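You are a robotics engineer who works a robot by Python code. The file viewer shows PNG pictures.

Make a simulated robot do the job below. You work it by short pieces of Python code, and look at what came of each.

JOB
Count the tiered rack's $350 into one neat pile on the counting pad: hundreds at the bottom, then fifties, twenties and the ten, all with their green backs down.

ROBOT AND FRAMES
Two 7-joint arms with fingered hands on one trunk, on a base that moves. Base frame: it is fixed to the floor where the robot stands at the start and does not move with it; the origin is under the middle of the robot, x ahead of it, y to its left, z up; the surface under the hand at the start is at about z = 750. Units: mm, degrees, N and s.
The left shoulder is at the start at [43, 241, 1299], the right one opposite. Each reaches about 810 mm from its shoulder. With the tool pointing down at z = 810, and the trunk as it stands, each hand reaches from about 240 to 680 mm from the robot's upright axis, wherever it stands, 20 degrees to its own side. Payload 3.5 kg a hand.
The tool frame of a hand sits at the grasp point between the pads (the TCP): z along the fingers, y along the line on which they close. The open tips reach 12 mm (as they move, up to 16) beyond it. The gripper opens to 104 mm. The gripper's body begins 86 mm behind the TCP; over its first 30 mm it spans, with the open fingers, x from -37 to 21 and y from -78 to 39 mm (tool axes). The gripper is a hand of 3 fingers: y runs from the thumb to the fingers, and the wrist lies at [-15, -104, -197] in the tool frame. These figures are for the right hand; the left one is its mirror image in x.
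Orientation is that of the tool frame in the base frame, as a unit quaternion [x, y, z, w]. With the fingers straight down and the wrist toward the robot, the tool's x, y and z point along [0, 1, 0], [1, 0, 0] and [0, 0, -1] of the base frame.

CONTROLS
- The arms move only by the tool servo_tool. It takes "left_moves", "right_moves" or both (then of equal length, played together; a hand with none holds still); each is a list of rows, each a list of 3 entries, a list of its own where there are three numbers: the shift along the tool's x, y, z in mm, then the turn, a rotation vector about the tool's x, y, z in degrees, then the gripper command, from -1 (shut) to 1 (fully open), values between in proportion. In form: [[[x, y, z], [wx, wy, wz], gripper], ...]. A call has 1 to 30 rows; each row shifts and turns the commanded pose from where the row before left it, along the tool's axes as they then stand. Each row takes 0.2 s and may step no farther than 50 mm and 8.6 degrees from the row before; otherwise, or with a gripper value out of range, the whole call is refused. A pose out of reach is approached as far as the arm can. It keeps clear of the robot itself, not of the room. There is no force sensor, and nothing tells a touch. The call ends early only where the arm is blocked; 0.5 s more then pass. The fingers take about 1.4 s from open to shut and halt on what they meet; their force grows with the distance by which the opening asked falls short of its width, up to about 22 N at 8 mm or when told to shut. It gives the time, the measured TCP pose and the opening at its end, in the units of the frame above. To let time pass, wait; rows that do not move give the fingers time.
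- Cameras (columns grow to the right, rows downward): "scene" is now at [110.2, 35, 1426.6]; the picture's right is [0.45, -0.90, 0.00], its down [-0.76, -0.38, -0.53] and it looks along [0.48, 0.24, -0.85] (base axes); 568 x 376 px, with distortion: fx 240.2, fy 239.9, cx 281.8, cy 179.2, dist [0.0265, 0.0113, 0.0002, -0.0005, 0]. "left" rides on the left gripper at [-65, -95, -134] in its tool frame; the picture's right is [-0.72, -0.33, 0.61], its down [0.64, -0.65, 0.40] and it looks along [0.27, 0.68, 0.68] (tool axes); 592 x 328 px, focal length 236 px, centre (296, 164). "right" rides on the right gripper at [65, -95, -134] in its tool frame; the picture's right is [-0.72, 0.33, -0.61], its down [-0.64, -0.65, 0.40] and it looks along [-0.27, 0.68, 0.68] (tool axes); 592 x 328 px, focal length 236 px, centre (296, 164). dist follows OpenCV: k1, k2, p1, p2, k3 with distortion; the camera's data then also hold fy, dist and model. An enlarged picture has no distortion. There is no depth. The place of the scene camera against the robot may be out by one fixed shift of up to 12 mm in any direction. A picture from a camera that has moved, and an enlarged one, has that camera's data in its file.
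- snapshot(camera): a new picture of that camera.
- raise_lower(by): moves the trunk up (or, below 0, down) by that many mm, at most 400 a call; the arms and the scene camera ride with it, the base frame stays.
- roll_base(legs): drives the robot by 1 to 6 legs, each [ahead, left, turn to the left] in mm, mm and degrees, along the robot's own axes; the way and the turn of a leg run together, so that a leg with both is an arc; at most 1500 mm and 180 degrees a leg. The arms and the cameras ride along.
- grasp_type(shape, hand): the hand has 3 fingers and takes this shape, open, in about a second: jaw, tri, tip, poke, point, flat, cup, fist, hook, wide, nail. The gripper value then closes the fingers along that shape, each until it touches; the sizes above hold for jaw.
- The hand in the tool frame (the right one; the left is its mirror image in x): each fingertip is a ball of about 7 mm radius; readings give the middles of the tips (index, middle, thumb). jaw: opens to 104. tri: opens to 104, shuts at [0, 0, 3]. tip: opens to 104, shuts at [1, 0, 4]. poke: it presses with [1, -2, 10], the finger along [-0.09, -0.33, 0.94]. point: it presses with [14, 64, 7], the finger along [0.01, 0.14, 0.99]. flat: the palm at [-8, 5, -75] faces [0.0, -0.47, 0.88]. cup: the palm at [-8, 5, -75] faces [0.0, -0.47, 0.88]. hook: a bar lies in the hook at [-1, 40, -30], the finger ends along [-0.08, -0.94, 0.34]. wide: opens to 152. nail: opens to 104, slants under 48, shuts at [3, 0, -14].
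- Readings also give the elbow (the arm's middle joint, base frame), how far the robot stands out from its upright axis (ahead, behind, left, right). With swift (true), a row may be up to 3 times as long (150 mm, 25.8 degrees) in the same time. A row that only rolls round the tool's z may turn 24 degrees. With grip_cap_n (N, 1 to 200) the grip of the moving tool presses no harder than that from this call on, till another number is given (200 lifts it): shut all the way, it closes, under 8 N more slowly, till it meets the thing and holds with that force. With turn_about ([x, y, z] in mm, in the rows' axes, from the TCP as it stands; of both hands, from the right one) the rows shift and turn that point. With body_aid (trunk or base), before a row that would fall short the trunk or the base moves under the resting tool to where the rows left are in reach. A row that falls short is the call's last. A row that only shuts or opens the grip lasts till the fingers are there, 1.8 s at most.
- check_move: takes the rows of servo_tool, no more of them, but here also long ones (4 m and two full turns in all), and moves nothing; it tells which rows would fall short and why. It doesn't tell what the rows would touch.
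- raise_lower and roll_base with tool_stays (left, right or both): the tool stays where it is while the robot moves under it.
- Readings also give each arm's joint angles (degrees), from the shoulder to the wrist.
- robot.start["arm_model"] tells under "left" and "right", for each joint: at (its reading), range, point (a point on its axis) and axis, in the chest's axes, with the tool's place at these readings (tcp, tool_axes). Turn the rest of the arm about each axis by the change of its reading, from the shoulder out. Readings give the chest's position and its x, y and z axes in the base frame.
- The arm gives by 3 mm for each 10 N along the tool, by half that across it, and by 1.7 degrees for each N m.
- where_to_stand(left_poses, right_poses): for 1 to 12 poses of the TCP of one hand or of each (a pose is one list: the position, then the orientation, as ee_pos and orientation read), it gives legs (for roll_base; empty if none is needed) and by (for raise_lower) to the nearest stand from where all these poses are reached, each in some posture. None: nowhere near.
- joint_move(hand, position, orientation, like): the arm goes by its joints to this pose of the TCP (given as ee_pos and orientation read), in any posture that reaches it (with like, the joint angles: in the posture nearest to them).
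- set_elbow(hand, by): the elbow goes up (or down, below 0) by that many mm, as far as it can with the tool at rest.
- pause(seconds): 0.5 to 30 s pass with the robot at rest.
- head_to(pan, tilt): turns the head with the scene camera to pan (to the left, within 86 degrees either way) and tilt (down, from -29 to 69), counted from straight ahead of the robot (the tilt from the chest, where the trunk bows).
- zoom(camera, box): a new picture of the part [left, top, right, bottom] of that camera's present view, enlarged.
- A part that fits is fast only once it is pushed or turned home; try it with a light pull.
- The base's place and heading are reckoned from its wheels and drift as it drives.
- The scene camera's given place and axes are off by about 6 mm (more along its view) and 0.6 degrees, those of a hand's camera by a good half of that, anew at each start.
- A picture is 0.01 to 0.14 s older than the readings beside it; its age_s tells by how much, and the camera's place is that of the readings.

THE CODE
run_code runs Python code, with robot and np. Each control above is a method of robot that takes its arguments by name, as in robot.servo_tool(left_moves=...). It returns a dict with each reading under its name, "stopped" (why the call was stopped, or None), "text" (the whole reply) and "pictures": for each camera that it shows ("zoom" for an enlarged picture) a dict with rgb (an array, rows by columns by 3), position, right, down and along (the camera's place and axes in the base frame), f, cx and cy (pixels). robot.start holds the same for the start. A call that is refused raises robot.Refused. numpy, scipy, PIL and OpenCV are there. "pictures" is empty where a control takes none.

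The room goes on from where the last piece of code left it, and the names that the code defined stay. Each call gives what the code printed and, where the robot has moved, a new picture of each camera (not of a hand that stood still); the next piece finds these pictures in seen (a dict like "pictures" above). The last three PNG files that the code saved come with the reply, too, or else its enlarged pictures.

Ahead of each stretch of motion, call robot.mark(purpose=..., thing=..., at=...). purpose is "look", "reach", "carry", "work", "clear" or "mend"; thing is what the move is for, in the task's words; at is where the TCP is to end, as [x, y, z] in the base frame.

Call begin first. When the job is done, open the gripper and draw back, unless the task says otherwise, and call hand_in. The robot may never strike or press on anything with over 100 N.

Request:
begin()

```text
The code runs in /workdir/runs/start0.
time: 0.0
left_ee_pos: [273.6, 416.3, 1043.6]
left_orientation: [0.707, 0.707, 0.0, 0.0]
left_finger_gap: 103.6
left_shape: jaw
left_fingertips: [[-6.2, 58.6, 3.0], [11.0, 58.5, 4.0], [0.8, -58.9, 2.1]]
left_joint angles: [-27.6, 34.0, 50.3, 143.7, 57.9, -89.4, 4.3]
left_elbow: [-63.2, 428.2, 1088.2]
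right_ee_pos: [404.2, 69.2, 1092.9]
right_orientation: [0.707, 0.707, 0.0, 0.001]
right_finger_gap: 103.5
right_shape: jaw
right_fingertips: [[5.3, 57.9, 2.8], [-11.1, 58.8, 4.2], [0.5, -59.1, 2.7]]
right_joint angles: [83.4, 1.4, -82.9, 107.3, -135.2, 106.3, -84.0]
right_elbow: [339.5, -221.0, 1251.0]
trunk travel left (down, up): [-395.0, 359.0]
robot x, y, heading: [1.1, 0.0, 0.0]
stands out: [480.0, 240.0, 504.0, 296.0]
chest position: [22.8, 0.5, 1301.2]
chest axes: [[0.9979, 0.0, -0.0643], [0.0, 1.0, 0.0], [0.0643, 0.0, 0.9979]]
head pan, tilt: [26.4, 57.9]
at 0 s; pictures: scene, right, left
```

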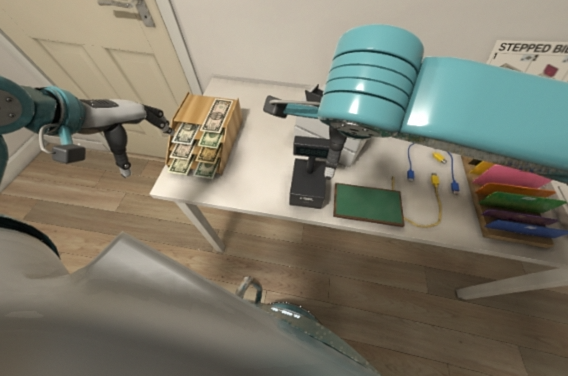

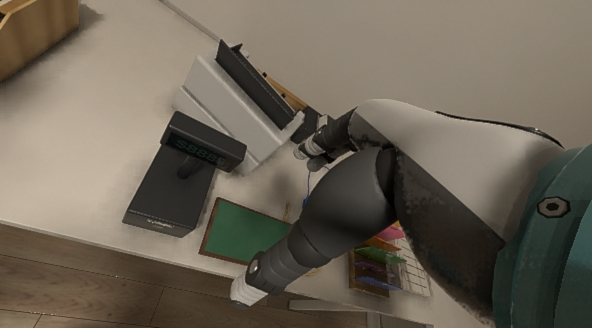

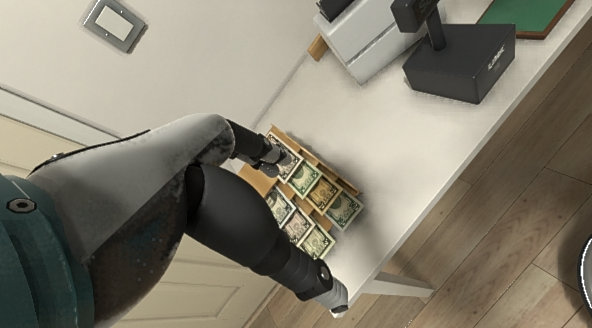

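```python
import numpy as np, cv2
from PIL import Image
print(robot.start.keys())
for k,v in robot.start['pictures'].items():
    print(k,{a:b for a,b in v.items() if a!='rgb'})
print(robot.start['arm_model'])
z=robot.zoom(camera='scene',box=[150,80,260,190])
print(z['text'])
print({a:b for a,b in z['pictures']['zoom'].items() if a!='rgb'}, z['pictures']['zoom']['rgb'].shape)
z2=robot.zoom(camera='left',box=[230,110,380,270])
z3=robot.zoom(camera='scene',box=[280,120,470,245])
```

```text
dict_keys(['stopped', 'text', 'time', 'left_ee_pos', 'left_orientation', 'left_finger_gap', 'left_shape', 'left_fingertips', 'left_joint angles', 'left_elbow', 'right_ee_pos', 'right_orientation', 'right_finger_gap', 'right_shape', 'right_fingertips', 'right_joint angles', 'right_elbow', 'trunk travel left (down, up)', 'robot x, y, heading', 'stands out', 'chest position', 'chest axes', 'head pan, tilt', 'pictures', 'arm_model'])
scene {'position': array([ 110.2,   35. , 1426.6]), 'right': array([ 0.4453, -0.8954,  0.    ]), 'down': array([-0.7582, -0.3771, -0.5319]), 'along': array([ 0.4763,  0.2368, -0.8468]), 'f': 240.2, 'cx': 281.8, 'cy': 179.2, 'fy': 239.9, 'dist': array([ 0.0265,  0.0113,  0.0002, -0.0005,  0.    ]), 'model': 'radial', 'age_s': 0.096}
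right {'position': array([ 308.9,  134.5, 1227.4]), 'right': array([ 0.327 , -0.7192,  0.6131]), 'down': array([-0.6526, -0.6411, -0.4039]), 'along': array([ 0.6835, -0.268 , -0.679 ]), 'f': 236.5, 'cx': 296.0, 'cy': 164.0, 'age_s': 0.082}
left {'position': array([ 179.1,  351.8, 1177.1]), 'right': array([-0.325 , -0.7188, -0.6145]), 'down': array([-0.652,  0.641, -0.405]), 'along': array([ 0.6851,  0.2691, -0.677 ]), 'f': 236.5, 'cx': 296.0, 'cy': 164.0, 'age_s': 0.089}
{'left': {'at': [-27.64, 34.04, 50.26, 143.73, 57.89, -89.38, 4.27], 'range': [[-66.0, 170.0], [-23.0, 147.0], [-147.0, 147.0], [2.0, 144.0], [-164.0, 164.0], [-115.0, 115.0], [-172.0, 172.0]], 'point': [[20.0, 173.5, 0.0], [20.0, 240.5, 0.0], [-14.8, 291.2, -66.4], [-73.9, 427.7, -219.0], [5.3, 445.3, -172.3], [149.7, 431.2, -50.8], [185.6, 431.2, -92.5]], 'axis': [[0.0, -1.0, 0.0], [0.8859, 0.0, -0.464], [0.3845, -0.5598, 0.7341], [0.5151, -0.5298, -0.6738], [-0.7631, 0.0744, -0.6419], [-0.0567, -0.9972, -0.0482], [-0.652, 0.0004, 0.7582]], 'slides': [False, False, False, False, False, False, False], 'tcp': [266.6, 416.0, -240.9], 'tool_axes': [[0.0002, 1.0, -0.0003], [0.9979, -0.0002, 0.0644], [0.0644, -0.0004, -0.9979]]}, 'right': {'at': [83.41, 1.43, -82.92, 107.3, -135.25, 106.3, -84.01], 'range': [[-66.0, 170.0], [-23.0, 147.0], [-147.0, 147.0], [2.0, 144.0], [-164.0, 164.0], [-115.0, 115.0], [-172.0, 172.0]], 'point': [[20.0, -173.5, 0.0], [20.0, -240.5, 0.0], [109.9, -242.8, -10.4], [320.6, -219.6, -31.2], [325.2, -126.7, -20.1], [276.3, 54.0, 8.0], [312.2, 54.0, -33.8]], 'axis': [[0.0, -1.0, 0.0], [-0.1148, 0.0, -0.9934], [0.9931, -0.025, -0.1148], [0.1109, -0.1232, 0.9862], [-0.2582, 0.9547, 0.1482], [-0.7544, -0.1034, -0.6482], [0.6517, 0.0, -0.7585]], 'slides': [False, False, False, False, False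, False, False], 'tcp': [393.2, 69.1, -182.2], 'tool_axes': [[0.0008, 1.0, 0.0007], [0.998, -0.0008, 0.064], [0.064, 0.0006, -0.998]]}}
3.43 times; it has an f, cx and cy of its own
{'position': array([ 110.2,   35. , 1426.6]), 'right': array([ 0.4453, -0.8954,  0.    ]), 'down': array([-0.7582, -0.3771, -0.5319]), 'along': array([ 0.4763,  0.2368, -0.8468]), 'f': 824.8, 'cx': 545.2, 'cy': 339.4, 'age_s': 0.096} (377, 568, 3)
at 0 s; pictures: 002_zoom.png, 003_zoom.png, 004_zoom.png
```

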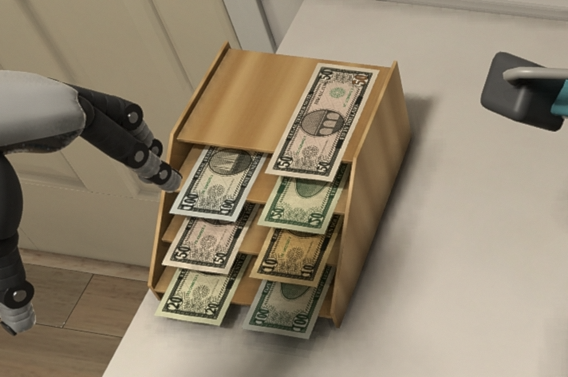

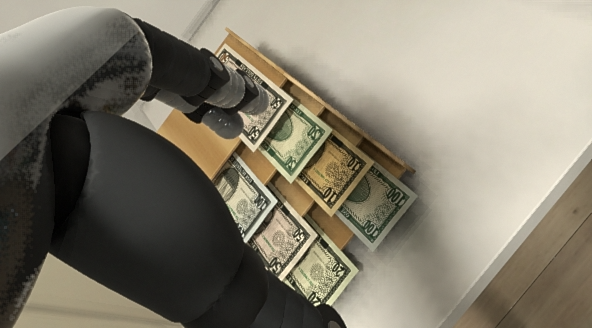

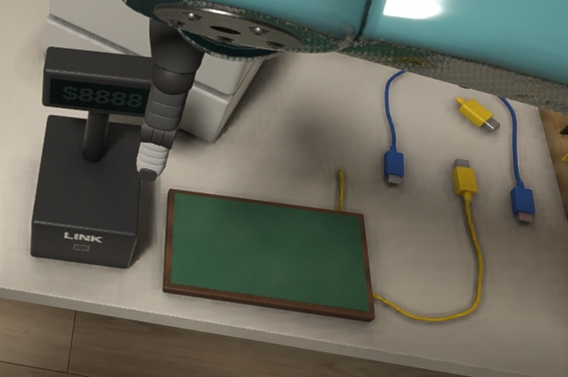

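```python
def up(p,s=2): return cv2.resize(p['rgb'],None,fx=s,fy=s,interpolation=cv2.INTER_CUBIC)
def zoom(cam,box,name=None,s=2):
    p=robot.zoom(camera=cam,box=box)['pictures']['zoom']
    if name: Image.fromarray(up(p,s)).save(name)
    return p
A=zoom('scene',[160,118,232,180],'a.png')
B=zoom('scene',[180,90,252,150],'b.png')
C=zoom('left',[268,145,366,260],'c.png')
for p in (A,B,C): print({a:b for a,b in p.items() if a!='rgb'})
```

```text
{'position': array([ 110.2,   35. , 1426.6]), 'right': array([ 0.4453, -0.8954,  0.    ]), 'down': array([-0.7582, -0.3771, -0.5319]), 'along': array([ 0.4763,  0.2368, -0.8468]), 'f': 1460.9, 'cx': 802.4, 'cy': 371.4, 'age_s': 0.096}
{'position': array([ 110.2,   35. , 1426.6]), 'right': array([ 0.4453, -0.8954,  0.    ]), 'down': array([-0.7582, -0.3771, -0.5319]), 'along': array([ 0.4763,  0.2368, -0.8468]), 'f': 1511.1, 'cx': 695.4, 'cy': 559.3, 'age_s': 0.096}
{'position': array([ 179.1,  351.8, 1177.1]), 'right': array([-0.325 , -0.7188, -0.6145]), 'down': array([-0.652,  0.641, -0.405]), 'along': array([ 0.6851,  0.2691, -0.677 ]), 'f': 674.5, 'cx': 236.1, 'cy': 54.2, 'age_s': 0.089}
at 0 s; pictures: a.png, b.png, c.png
```

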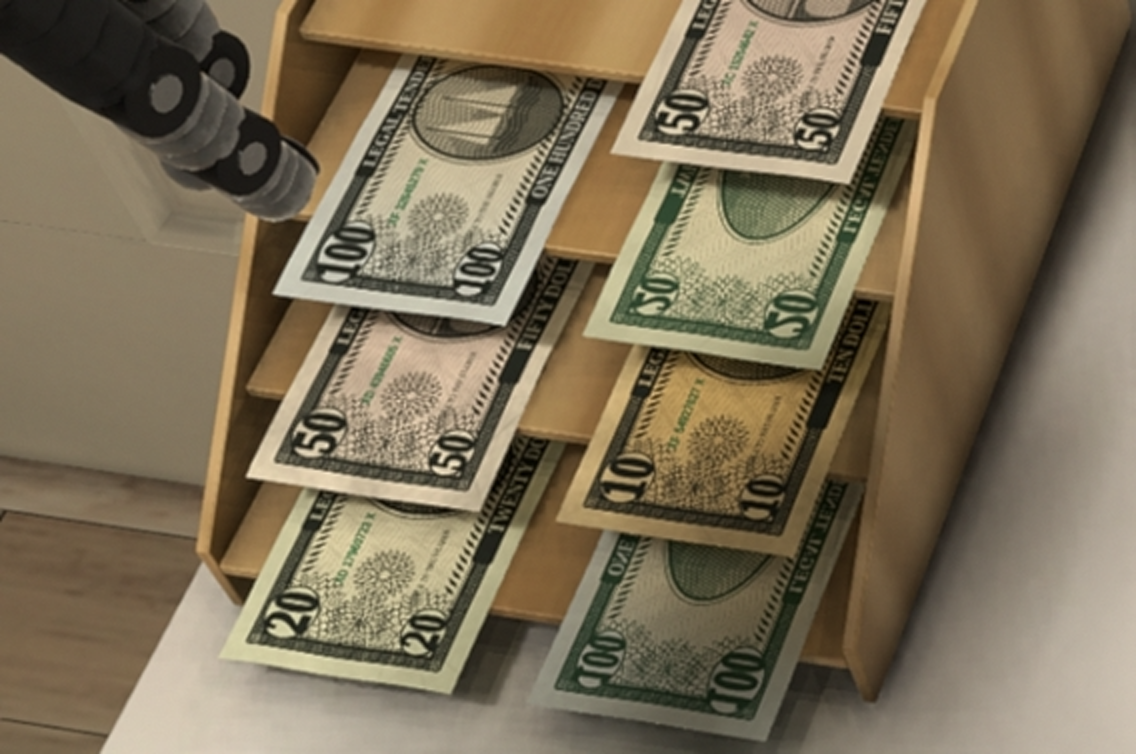

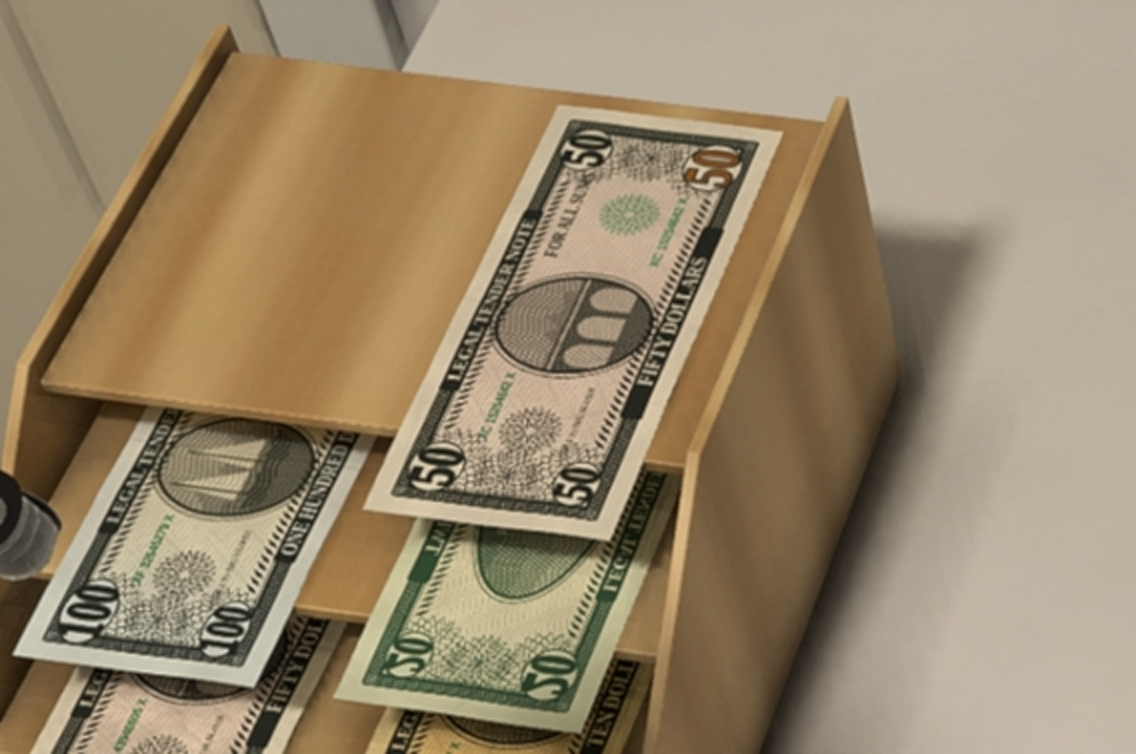

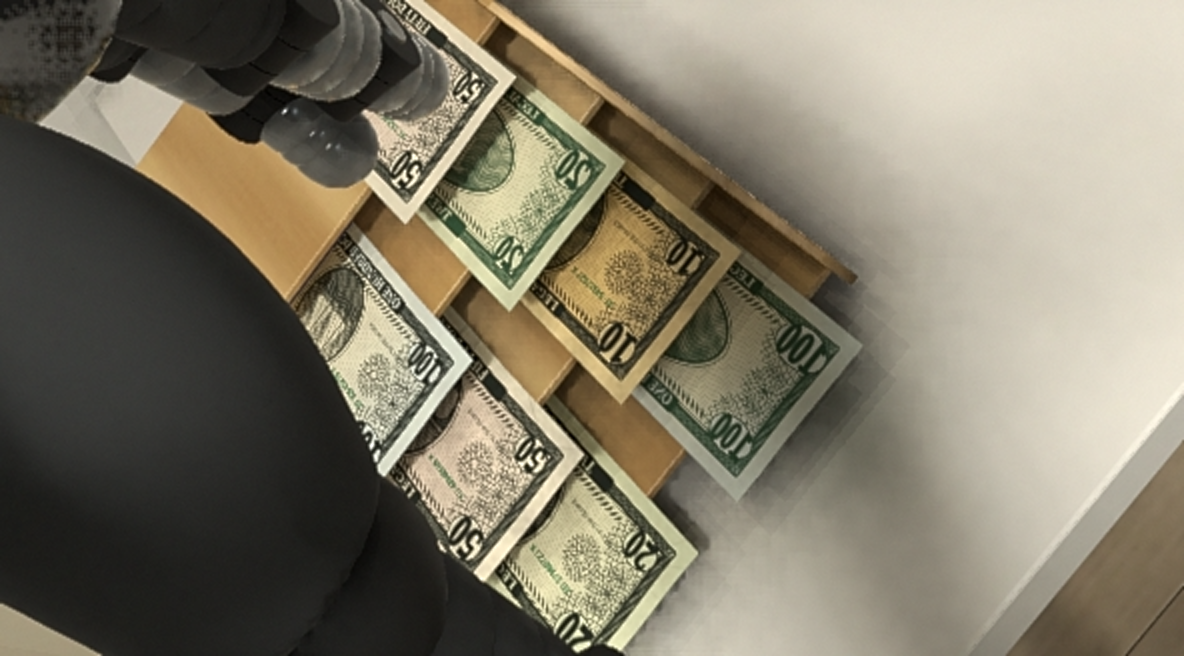

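```python
def ray(p,uv,s=1):
    u=(uv[0]+0.5)/s-0.5; v=(uv[1]+0.5)/s-0.5
    if 'dist' in p:
        K=np.array([[p['f'],0,p['cx']],[0,p['fy'],p['cy']],[0,0,1]])
        x,y=cv2.undistortPoints(np.array([[[u,v]]],float),K,np.array(p['dist']))[0,0]
    else:
        x=(u-p['cx'])/p['f']; y=(v-p['cy'])/p['f']
    d=p['along']+x*p['right']+y*p['down']
    return np.array(p['position'],float),d/np.linalg.norm(d)
def tri(*rays):
    M=np.zeros((3,3));b=np.zeros(3)
    for o,d in rays:
        P=np.eye(3)-np.outer(d,d);M+=P;b+=P@o
    X=np.linalg.solve(M,b)
    e=[np.linalg.norm(np.cross(X-o,d)) for o,d in rays]
    return X,e
def onz(r,z):
    o,d=r; return o+d*(z-o[2])/d[2]
def proj(p,X,s=1):
    X=np.atleast_2d(X)-p['position']
    x=X@p['right']/(X@p['along']); y=X@p['down']/(X@p['along'])
    if 'dist' in p:
        r2=x*x+y*y;k=1+p['dist'][0]*r2+p['dist'][1]*r2*r2; x=x*k;y=y*k
    return (np.c_[p['cx']+p['f']*x,p['cy']+p['f']*y]+0.5)*s-0.5
np.set_printoptions(precision=1,suppress=True,linewidth=150)
a={'R50l':(612,152),'R50r':(850,184),'R20l':(583,335),'R20r':(821,369),'R10l':(557,521),'R10r':(794,556),'R100l':(532,704),'R100r':(767,741),'L100r':(505,325),'L50r':(477,510),'L20r':(452,694),'L50l':(247,474),'L100l':(274,293),'L20l':(220,657)}
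c={'R50l':(407,222),'R50r':(516,76),'R20l':(510,310),'R20r':(625,160),'R10l':(621,405),'R10r':(740,252),'R100l':(738,499),'R100r':(862,346),'L100r':(473,362),'L50r':(585,456),'L20r':(698,551)}
P3={}
for k in c:
    X,e=tri(ray(A,a[k],2),ray(C,c[k],2));P3[k]=X;print(k,X,np.round(e,1))
for b in ['R50','R20','R10','R100']: print(b,np.linalg.norm(P3[b+'l']-P3[b+'r']))
D=zoom('scene',[325,172,415,235],'a.png')
E=zoom('right',[190,185,300,275],'b.png')
F=zoom('left',[400,0,592,110],'c.png')
```

```text
R50l [488.  522.2 847.6] [3.2 3.2]
R50r [509.9 461.2 843.7] [3.5 3.5]
R20l [449.3 512.6 819.2] [3.9 3.9]
R20r [470.  450.2 816.2] [3.9 3.9]
R10l [412.2 504.8 785.4] [4.4 4.4]
R10r [432.  440.9 783.8] [4.2 4.2]
R100l [373.7 494.5 754.5] [4.9 4.9]
R100r [392.6 430.3 753.1] [4.4 4.4]
L100r [443.2 534.5 818. ] [3.7 3.7]
L50r [403.8 524.2 788.3] [4. 4.]
L20r [366.3 515.6 755.7] [5.1 5.1]
R50 64.89465713155458
R20 65.84034378937852
R10 66.95196602063218
R100 66.99663317438822
at 0 s; pictures: a.png, b.png, c.png
```

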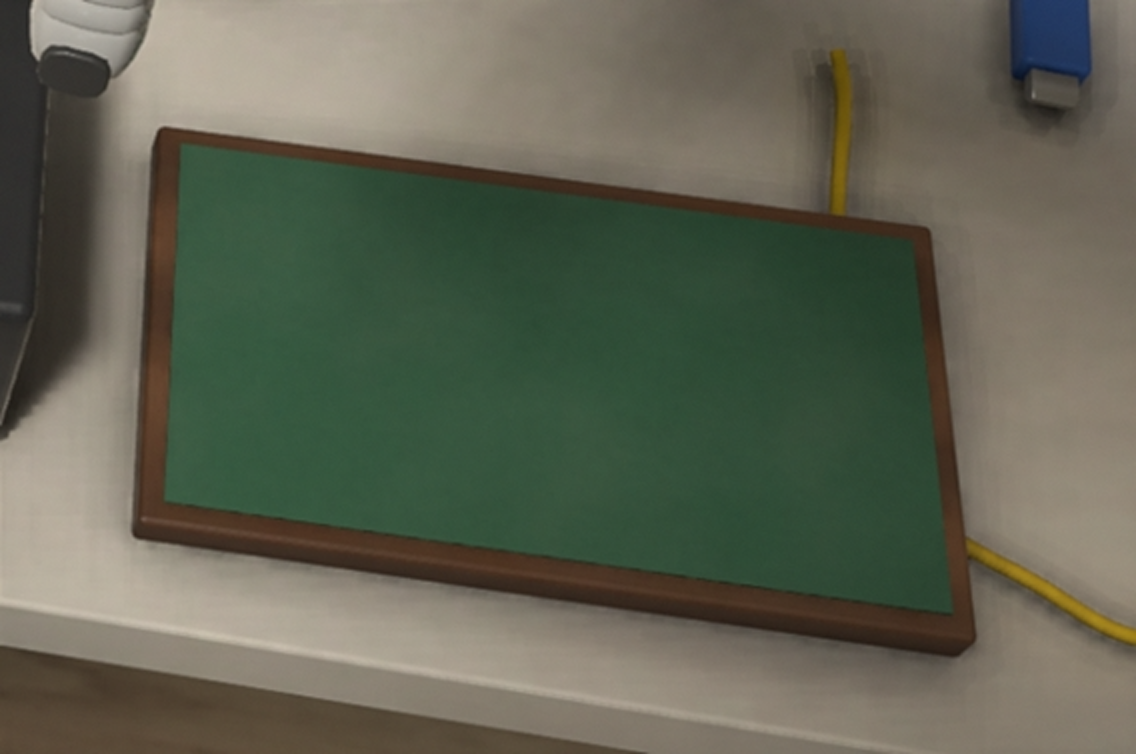

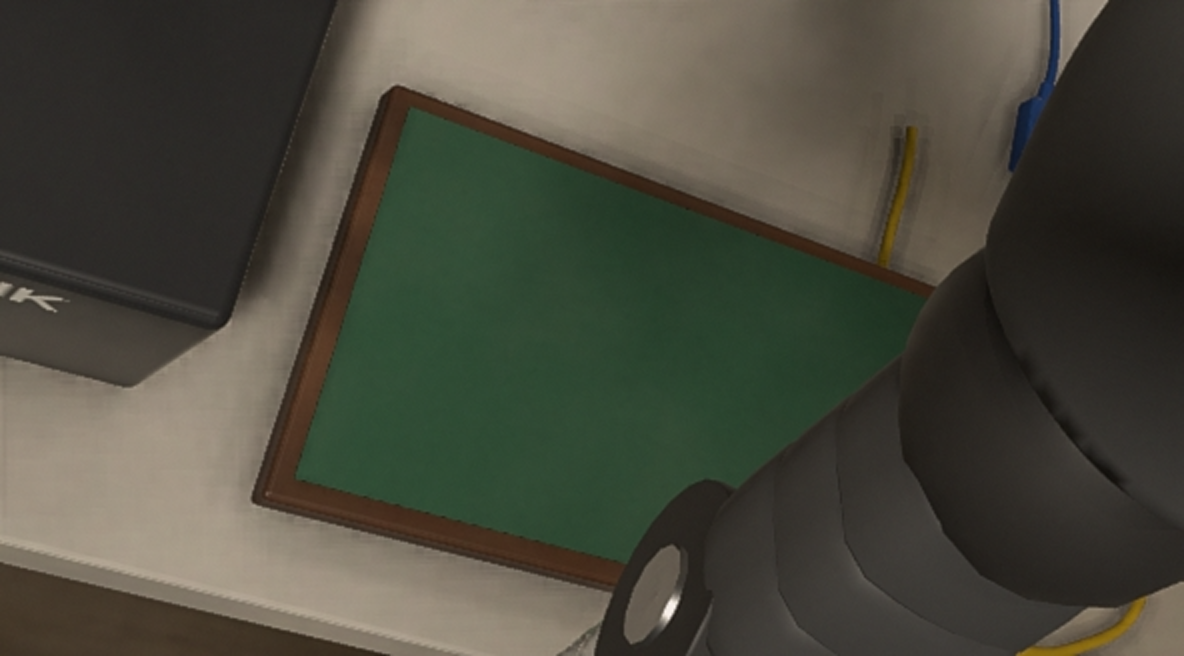

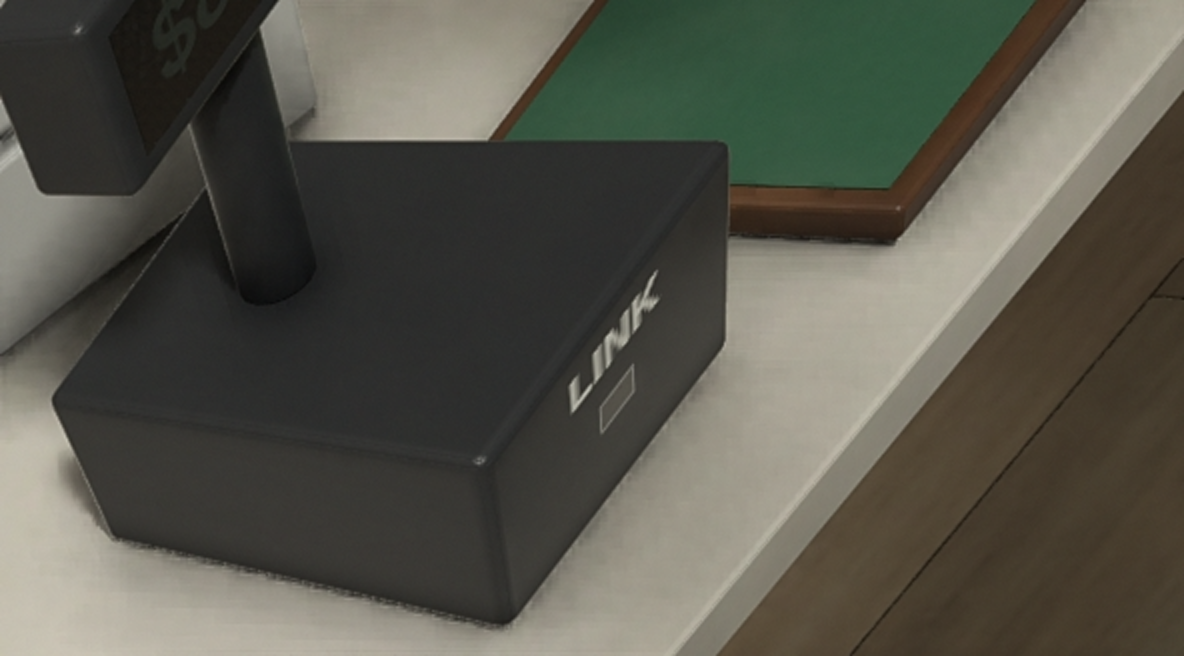

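```python
print(tri(ray(D,(181,144),2),ray(E,(411,108),2)))
print(tri(ray(D,(165,501),2),ray(E,(296,478),2)))
print(tri(ray(D,(165,501),2),ray(F,(889,188),2)))
print(tri(ray(E,(296,478),2),ray(F,(889,188),2)))
print(tri(ray(D,(838,50),2),ray(E,(911,127),2)))
for uv in [(181,144),(165,501),(952,612),(913,240)]: print(onz(ray(D,uv,2),762))
from scipy.spatial.transform import Rotation as R
S0=robot.start['pictures']['scene']
def tips(r,h):
    Rm=R.from_quat(r[h+'_orientation']).as_matrix();return np.array(r[h+'_ee_pos'])+np.array(r[h+'_fingertips'])@Rm.T
G=zoom('scene',[100,100,190,185]); H=zoom('scene',[290,130,370,190])
for p,n,h in ((G,'a.png','left'),(H,'b.png','right')):
    im=up(p).copy()
    for q in proj(p,tips(robot.start,h),2): cv2.circle(im,tuple(int(x) for x in q),4,(255,0,0),-1)
    Image.fromarray(im).save(n)
I=zoom('scene',[140,60,420,245],'c.png')
```

```text
(array([580.2,  57.1, 705.4]), [np.float64(4.2817013197322105), np.float64(4.2817013197320595)])
(array([464.3,  24.1, 718.8]), [np.float64(4.6908732881101), np.float64(4.690873288110107)])
(array([456.3,  21.8, 747.8]), [np.float64(2.6197314757485146), np.float64(2.619731475748388)])
(array([445.5,  38.2, 769.5]), [np.float64(0.26727531782696207), np.float64(0.2672753178270177)])
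(array([ 709.6, -111.8,  693. ]), [np.float64(2.8126348279215447), np.float64(2.8126348279216056)])
[547.1  53.1 762. ]
[446.2  21.6 762. ]
[ 504.2 -161.1  762. ]
[ 605.2 -130.2  762. ]
at 0 s; pictures: a.png, b.png, c.png
```

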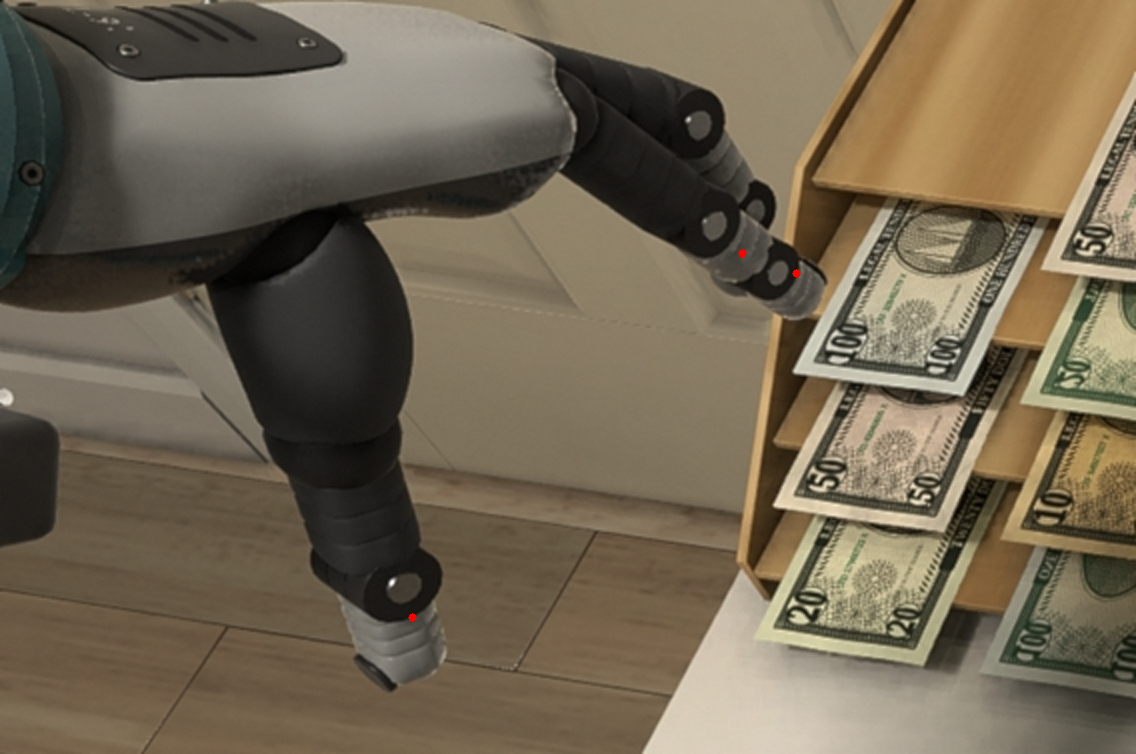

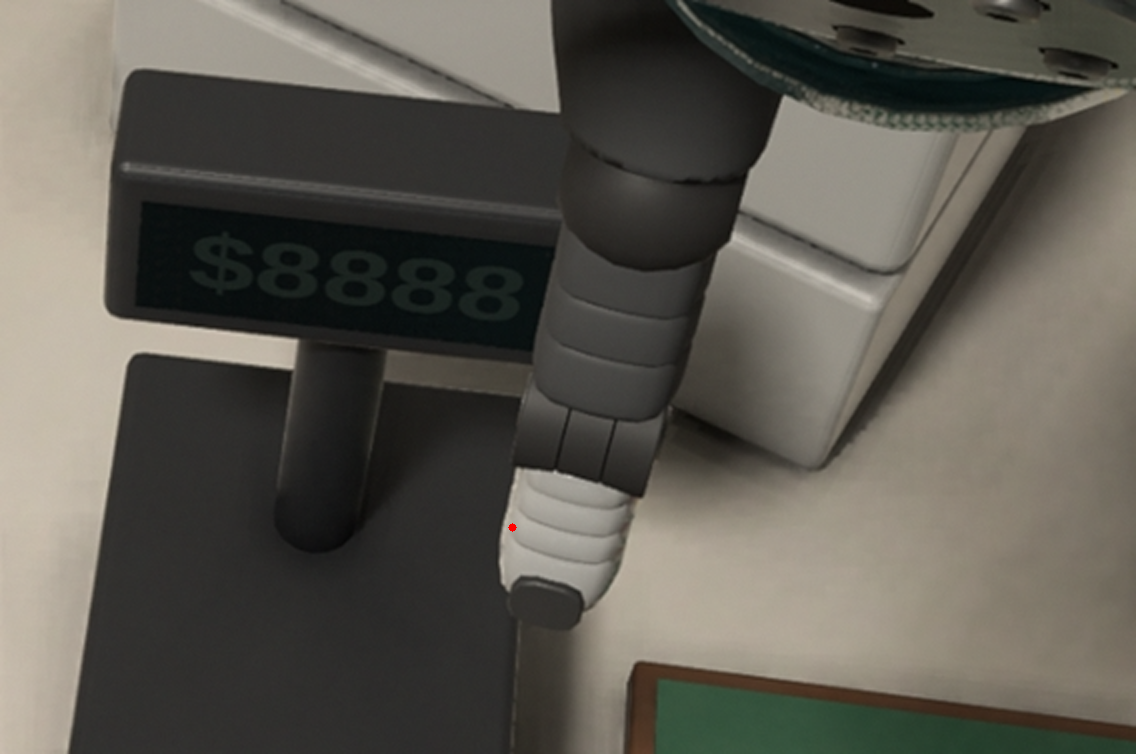

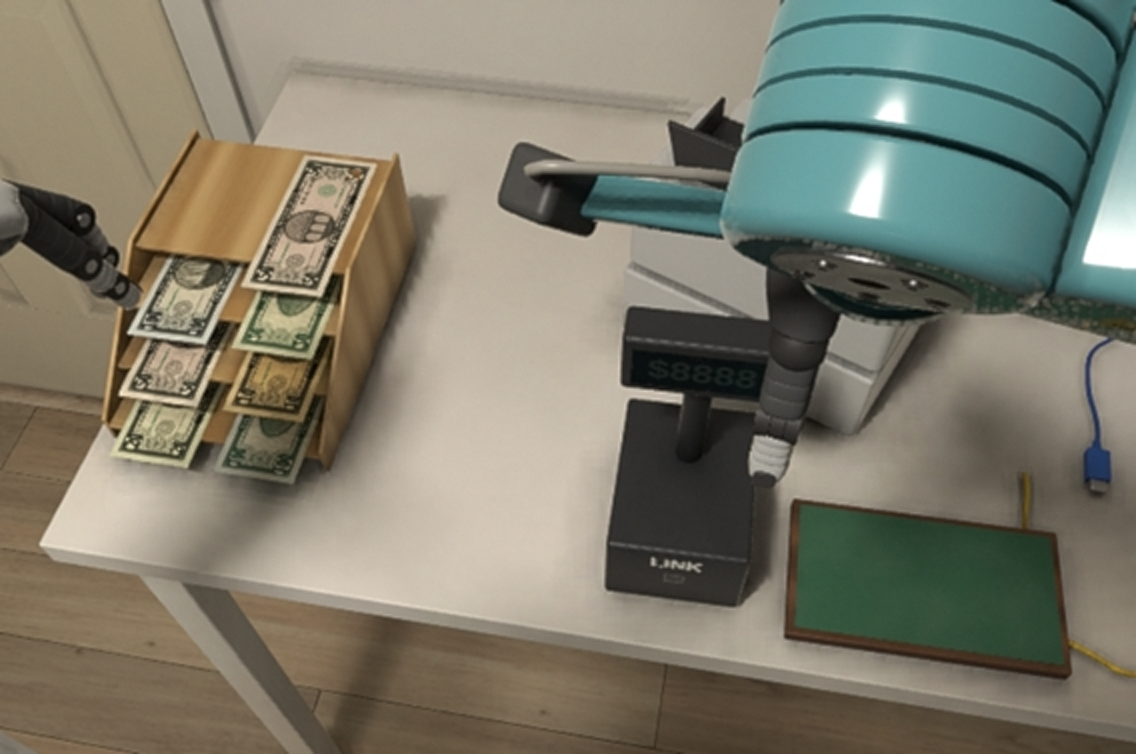

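```python
J=zoom('left',[300,0,592,328],'a.png')
K=zoom('right',[0,0,330,270],'b.png')
L=zoom('scene',[140,160,260,240],'c.png')
```

```text
at 0 s; pictures: a.png, b.png, c.png
```

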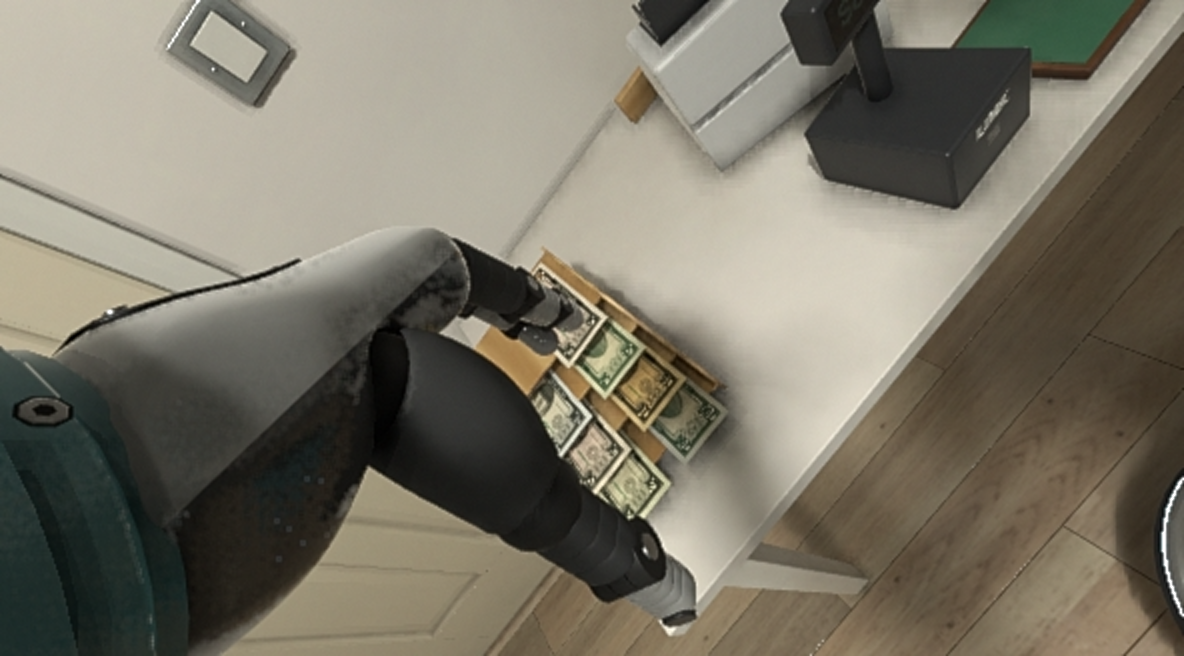

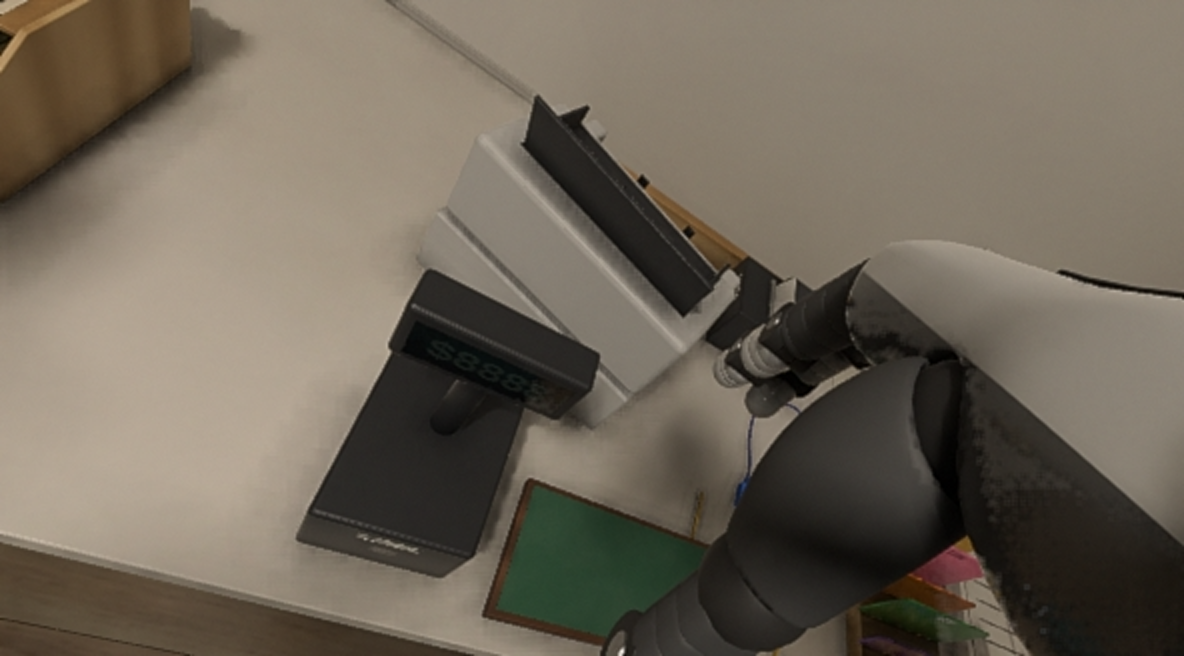

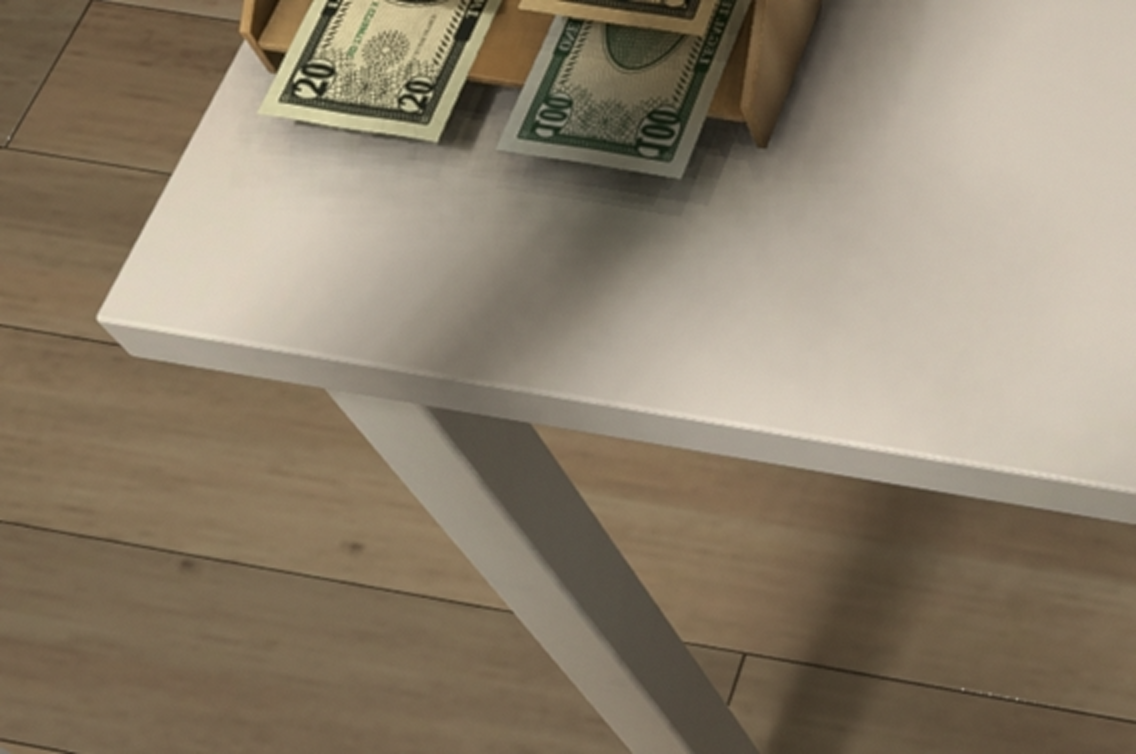

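```python
M1=zoom('scene',[270,128,360,212],'a.png')
M2=zoom('right',[110,100,260,245],'b.png')
M3=zoom('left',[300,0,530,110],'c.png')
```

```text
at 0 s; pictures: a.png, b.png, c.png
```

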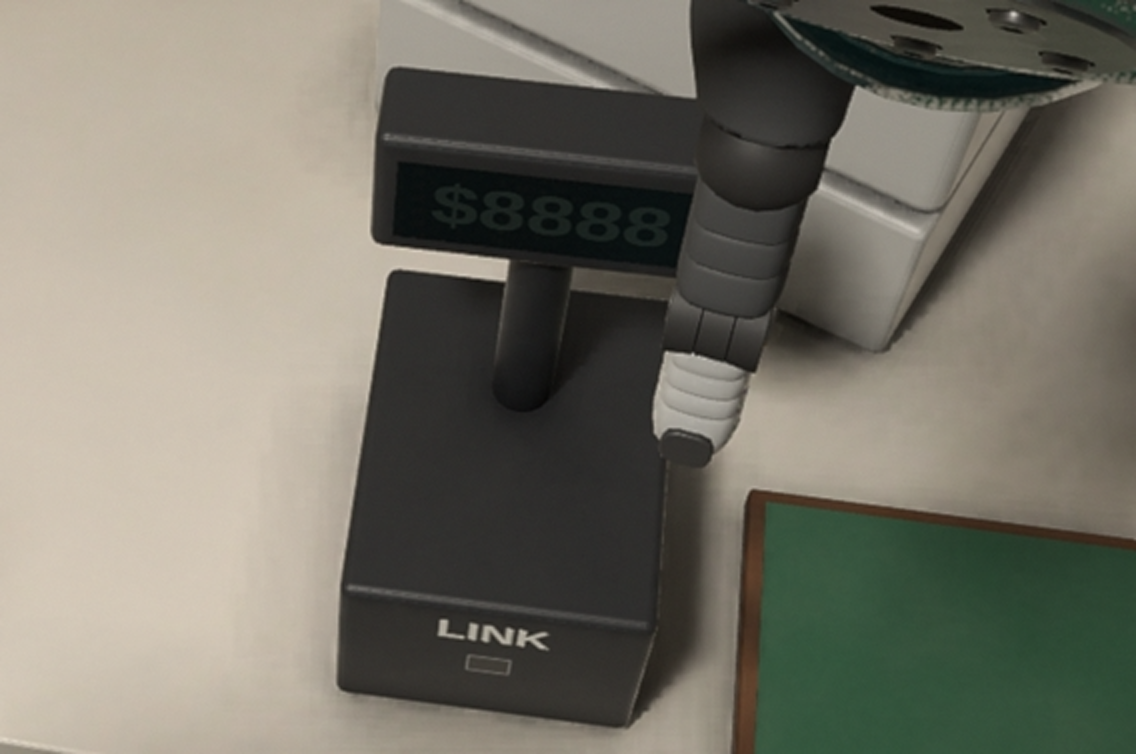

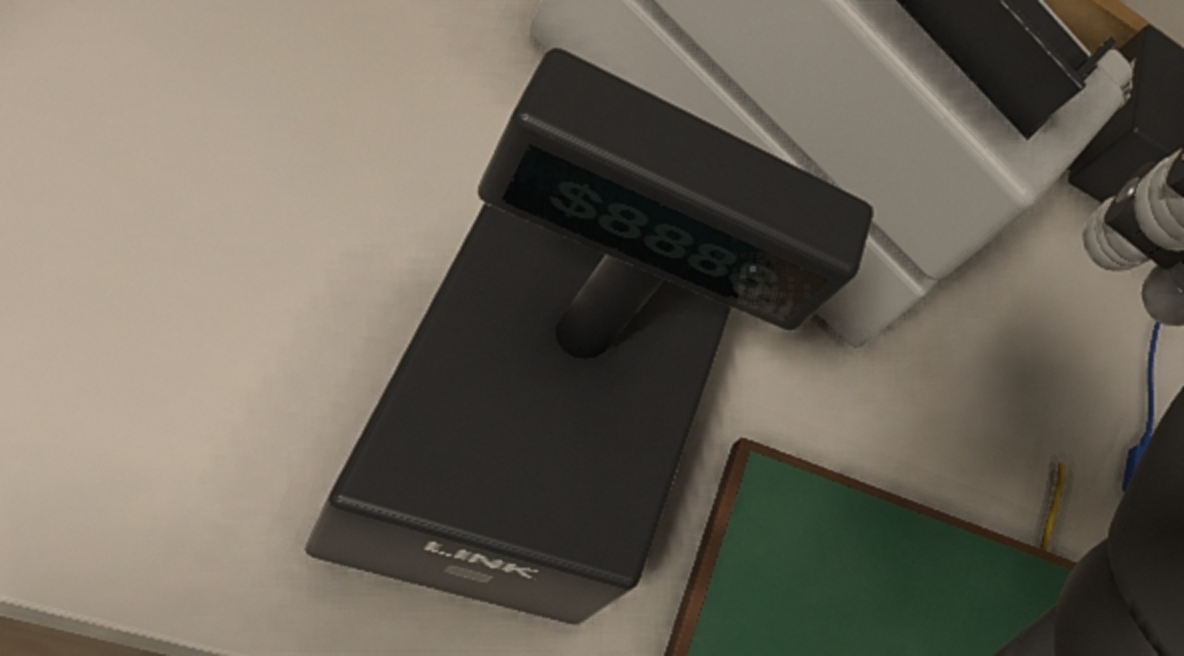

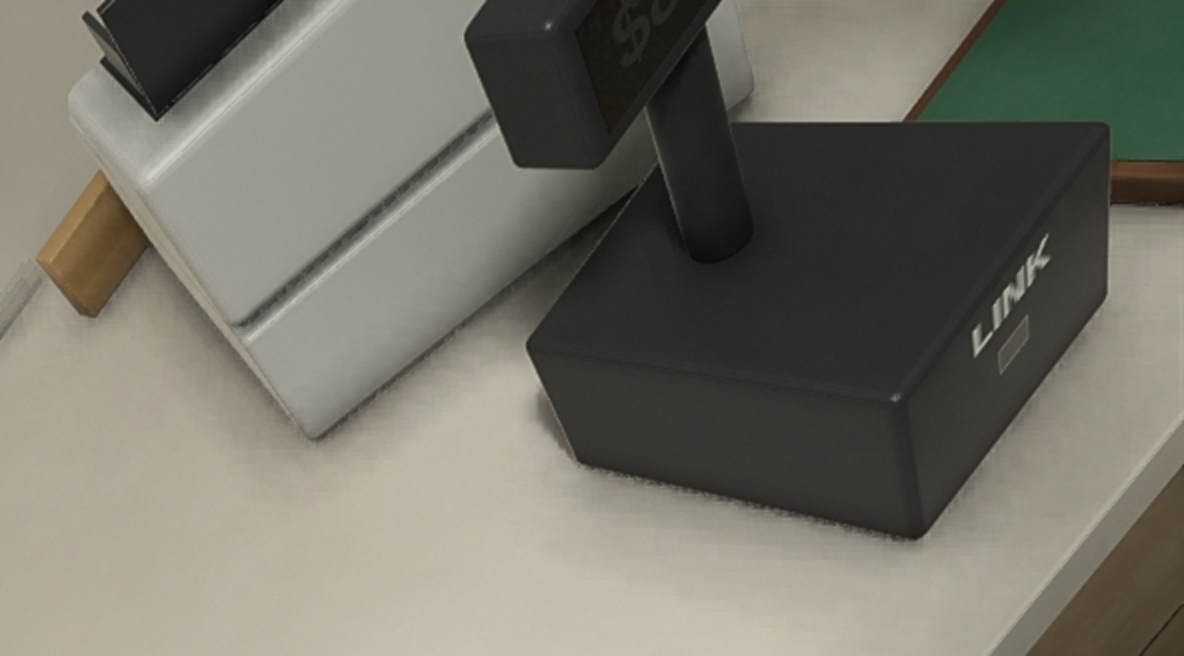

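```python
from scipy.optimize import least_squares
obs=[] # name, cam, pic, uv
for k in a: obs.append((k,'scene',A,a[k]))
for k in c: obs.append((k,'left',C,c[k]))
obs+=[('padBL','scene',D,(181,144)),('padBL','right',E,(411,108)),('padFL','scene',D,(165,501)),('padFL','right',E,(296,478)),('padFL','left',F,(889,188)),
('padFR','scene',D,(952,612)),('padBR','scene',D,(913,240)),
('cord','scene',D,(838,50)),('cord','right',E,(911,127)),
('boxFL','scene',M1,(350,588)),('boxFL','right',M2,(339,498)),('boxFL','left',M3,(897,399)),
('boxFR','scene',M1,(652,626)),('boxFR','right',M2,(632,582)),('boxFR','left',M3,(1104,127)),
('dispTL','scene',M1,(387,137)),('dispTL','right',M2,(525,118)),('dispTL','left',M3,(550,24)),
('scrBL','scene',M1,(393,234)),('scrBL','right',M2,(503,200)),('scrBL','left',M3,(609,132)),
('lab','scene',M1,(488,665)),('lab','right',M2,(469,574)),('lab','left',M3,(1013,345)),
('boxFLb','scene',M1,(340,689)),('boxFLb','right',M2,(307,553)),('boxFLb','left',M3,(919,540)),
('padFLb','scene',D,(135,537)),('padFLb','left',F,(897,241)),
('rackFRb','scene',A,(868,700)),('tabFL','scene',L,(98,318)),('tabF2','scene',L,(1130,487)),
('R50bl','scene',B,(559,105)),('R50br','scene',B,(783,131)),
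('rackTRf','scene',B,(694,452)),('rackTRf','right',K,(18,36)),
('ltb','scene',G,(402,655)),('rtb','scene',H,(560,560)),('lix','scene',G,(797,295))]
known={'ltb':tips(robot.start,'left')[2],'rtb':tips(robot.start,'right')[2],'lix':tips(robot.start,'left')[0]}
names=sorted({o[0] for o in obs}-set(known))
cams=['scene','left','right']
def corr(p,d):
    q=dict(p);Bm=np.c_[p['right'],p['down'],p['along']]
    q['position']=p['position']+Bm@d[:3]
    B2=Bm@R.from_rotvec(np.radians(d[3:])).as_matrix()
    q['right'],q['down'],q['along']=B2.T
    return q
def unpack(x):
    dc={cn:x[6*i:6*i+6] for i,cn in enumerate(cams)}
    X={n:x[18+3*i:21+3*i] for i,n in enumerate(names)};X.update(known);return dc,X
def res(x):
    dc,X=unpack(x);r=[]
    for n,cn,p,uv in obs:
        sg=10 if n in known else 1.5
        r+=list((proj(corr(p,dc[cn]),X[n],2)[0]-uv)/sg)
    r+=list(dc['scene']/[8,8,9,.4,.4,.4])+list(dc['left']/[2,2,3,.25,.25,.25])+list(dc['right']/[2,2,3,.25,.25,.25])
    for n in ['boxFLb','padFLb','rackFRb','tabFL','tabF2']: r.append((X[n][2]-X['tabFL'][2])/1)
    r.append((X['tabFL'][2]-750)/3)
    for n in ['padBL','padFR','padBR']: r.append((X[n][2]-X['padFL'][2])/.3)
    for g in (['R50l','R50r','R50bl','R50br'],['R20l','R20r','L100l','L100r'],['R10l','R10r','L50l','L50r'],['R100l','R100r','L20l','L20r']):
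        for n in g[1:]: r.append((X[n][2]-X[g[0]][2])/.5)
    return np.array(r)
x0=np.zeros(18+3*len(names))
for i,n in enumerate(names):
    o=[o for o in obs if o[0]==n][0];x0[18+3*i:21+3*i]=onz(ray(o[2],o[3],2),790)
sol=least_squares(res,x0);dc,X=unpack(sol.x)
print(sol.cost,{k:np.round(v,2).tolist() for k,v in dc.items()})
u=X['tabFL']-X['tabF2'];print('edge ang',np.degrees(np.arctan2(-u[0],u[1])))
u=X['padFL']-X['padFR'];print('pad ang',np.degrees(np.arctan2(-u[0],u[1])),np.linalg.norm(u),np.linalg.norm(X['padFL']-X['padBL']))
th=np.radians(17.6);Rt=np.array([[np.cos(th),np.sin(th),0],[-np.sin(th),np.cos(th),0],[0,0,1]])
for n in names: print(n,X[n],Rt@X[n])
for b in ['R50','R20','R10','R100','L100','L50','L20']: print(b,np.linalg.norm(X[b+'l']-X[b+'r']))
print(np.linalg.norm(X['R50l']-X['R50bl']))
```

```text
15.204205620866862 {'scene': [-4.95, -5.39, 11.98, 0.07, -0.06, 0.26], 'left': [-0.12, 0.61, -0.27, -0.22, 0.08, -0.22], 'right': [3.7, 1.7, 1.15, -0.03, 0.2, 0.28]}
edge ang 16.14555662825461
pad ang 17.282890071476757 189.3170320391965 104.68074168073689
L100l [428.1 601.4 816.2] [589.8 443.8 816.2]
L100r [446.3 538.4 816. ] [588.2 378.2 816. ]
L20l [347.3 579.1 762. ] [506.2 447.  762. ]
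L20r [365.7 515.  762. ] [504.3 380.3 762. ]
L50l [388.5 591.4 788. ] [549.1 446.3 788. ]
L50r [405.8 527.2 788.1] [546.2 379.8 788.1]
R100l [372.5 493.7 762. ] [504.3 358.  762. ]
R100r [390.5 430.1 762. ] [502.3 291.9 762. ]
R10l [412.7 506.1 788. ] [546.4 357.6 788. ]
R10r [431.2 442.1 788.1] [544.7 291.  788.1]
R20l [452.9 517.1 816.2] [588.1 355.9 816.2]
R20r [471.3 453.  816.3] [586.2 289.3 816.3]
R50bl [645.4 572.3 842.7] [788.2 350.4 842.7]
R50br [664.2 508.7 842.7] [786.9 284.  842.7]
R50l [493.2 528.  842.7] [629.8 354.1 842.7]
R50r [511.9 464.4 842.7] [628.3 287.9 842.7]
boxFL [423.2 169.6 819.5] [454.7  33.7 819.5]
boxFLb [421.7 170.6 749. ] [453.5  35.1 749. ]
boxFR [451.8  78.6 820.6] [454.4 -61.6 820.6]
cord [664.9 -89.4 752.1] [ 606.8 -286.3  752.1]
dispTL [489.6 193.2 955.3] [525.1  36.1 955.3]
lab [434.7 123.6 785.8] [451.7 -13.6 785.8]
padBL [550.4  62.9 761.1] [ 543.7 -106.4  761.1]
padBR [ 606.6 -118.4  761.1] [ 542.5 -296.3  761.1]
padFL [450.3  32.2 761.1] [ 439.  -105.5  761.1]
padFLb [443.8  35.6 748.5] [ 433.8 -100.3  748.5]
padFR [ 506.6 -148.6  761.1] [ 437.9 -294.8  761.1]
rackFRb [419.1 420.6 748.8] [526.7 274.2 748.8]
rackTRf [528.3 443.5 868.1] [637.7 263.  868.1]
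scrBL [488.2 188.4 915.7] [522.4  31.9 915.7]
tabF2 [362.3 239.7 748.8] [417.8 118.9 748.8]
tabFL [262.9 583.  748.8] [426.9 476.2 748.8]
R50 66.2409070629553
R20 66.68848553336541
R10 66.63574962763178
R100 66.07092814574602
L100 65.59969105191604
L50 66.52566994998247
L20 66.71584182012244
158.5122793747024
at 0 s; pictures: none, as the robot has not moved
```

```python
def pose(r,h): return np.array(r[h+'_ee_pos'],float),R.from_quat(r[h+'_orientation']).as_matrix()
pL,RL=pose(robot.start,'left')
Gc=corr(G,dc['scene'])
def intool(p,uv,P,Rm,x):
    o,d=ray(p,uv,2);o=Rm.T@(o-P);d=Rm.T@d;return o+d*(x-o[0])/d[0]
for n,uv,x in [('MCP',(560,100),-14),('PIP',(715,228),-14),('DIP',(778,272),-13),('tip',(800,297),-6),('thIP',(402,588),-10),('thMCP',(335,440),0),('thtip',(402,655),0),('thbase',(310,280),0)]:
    print(n,intool(Gc,uv,pL,RL,x))
N1=zoom('scene',[160,150,200,180],'a.png')
N2=zoom('scene',[195,158,235,186],'b.png')
N3=zoom('left',[325,180,375,235],'c.png')
```

```text
MCP [-14.   29.8 -83.1]
PIP [-14.   44.8 -34.5]
DIP [-13.   53.5 -12.1]
tip [-6.  59.4  5.2]
thIP [-10.  -53.5 -20.3]
thMCP [  0.  -40.8 -48.2]
thtip [  0.  -60.    2.3]
thbase [  0.  -24.8 -77.9]
at 0 s; pictures: a.png, b.png, c.png
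```

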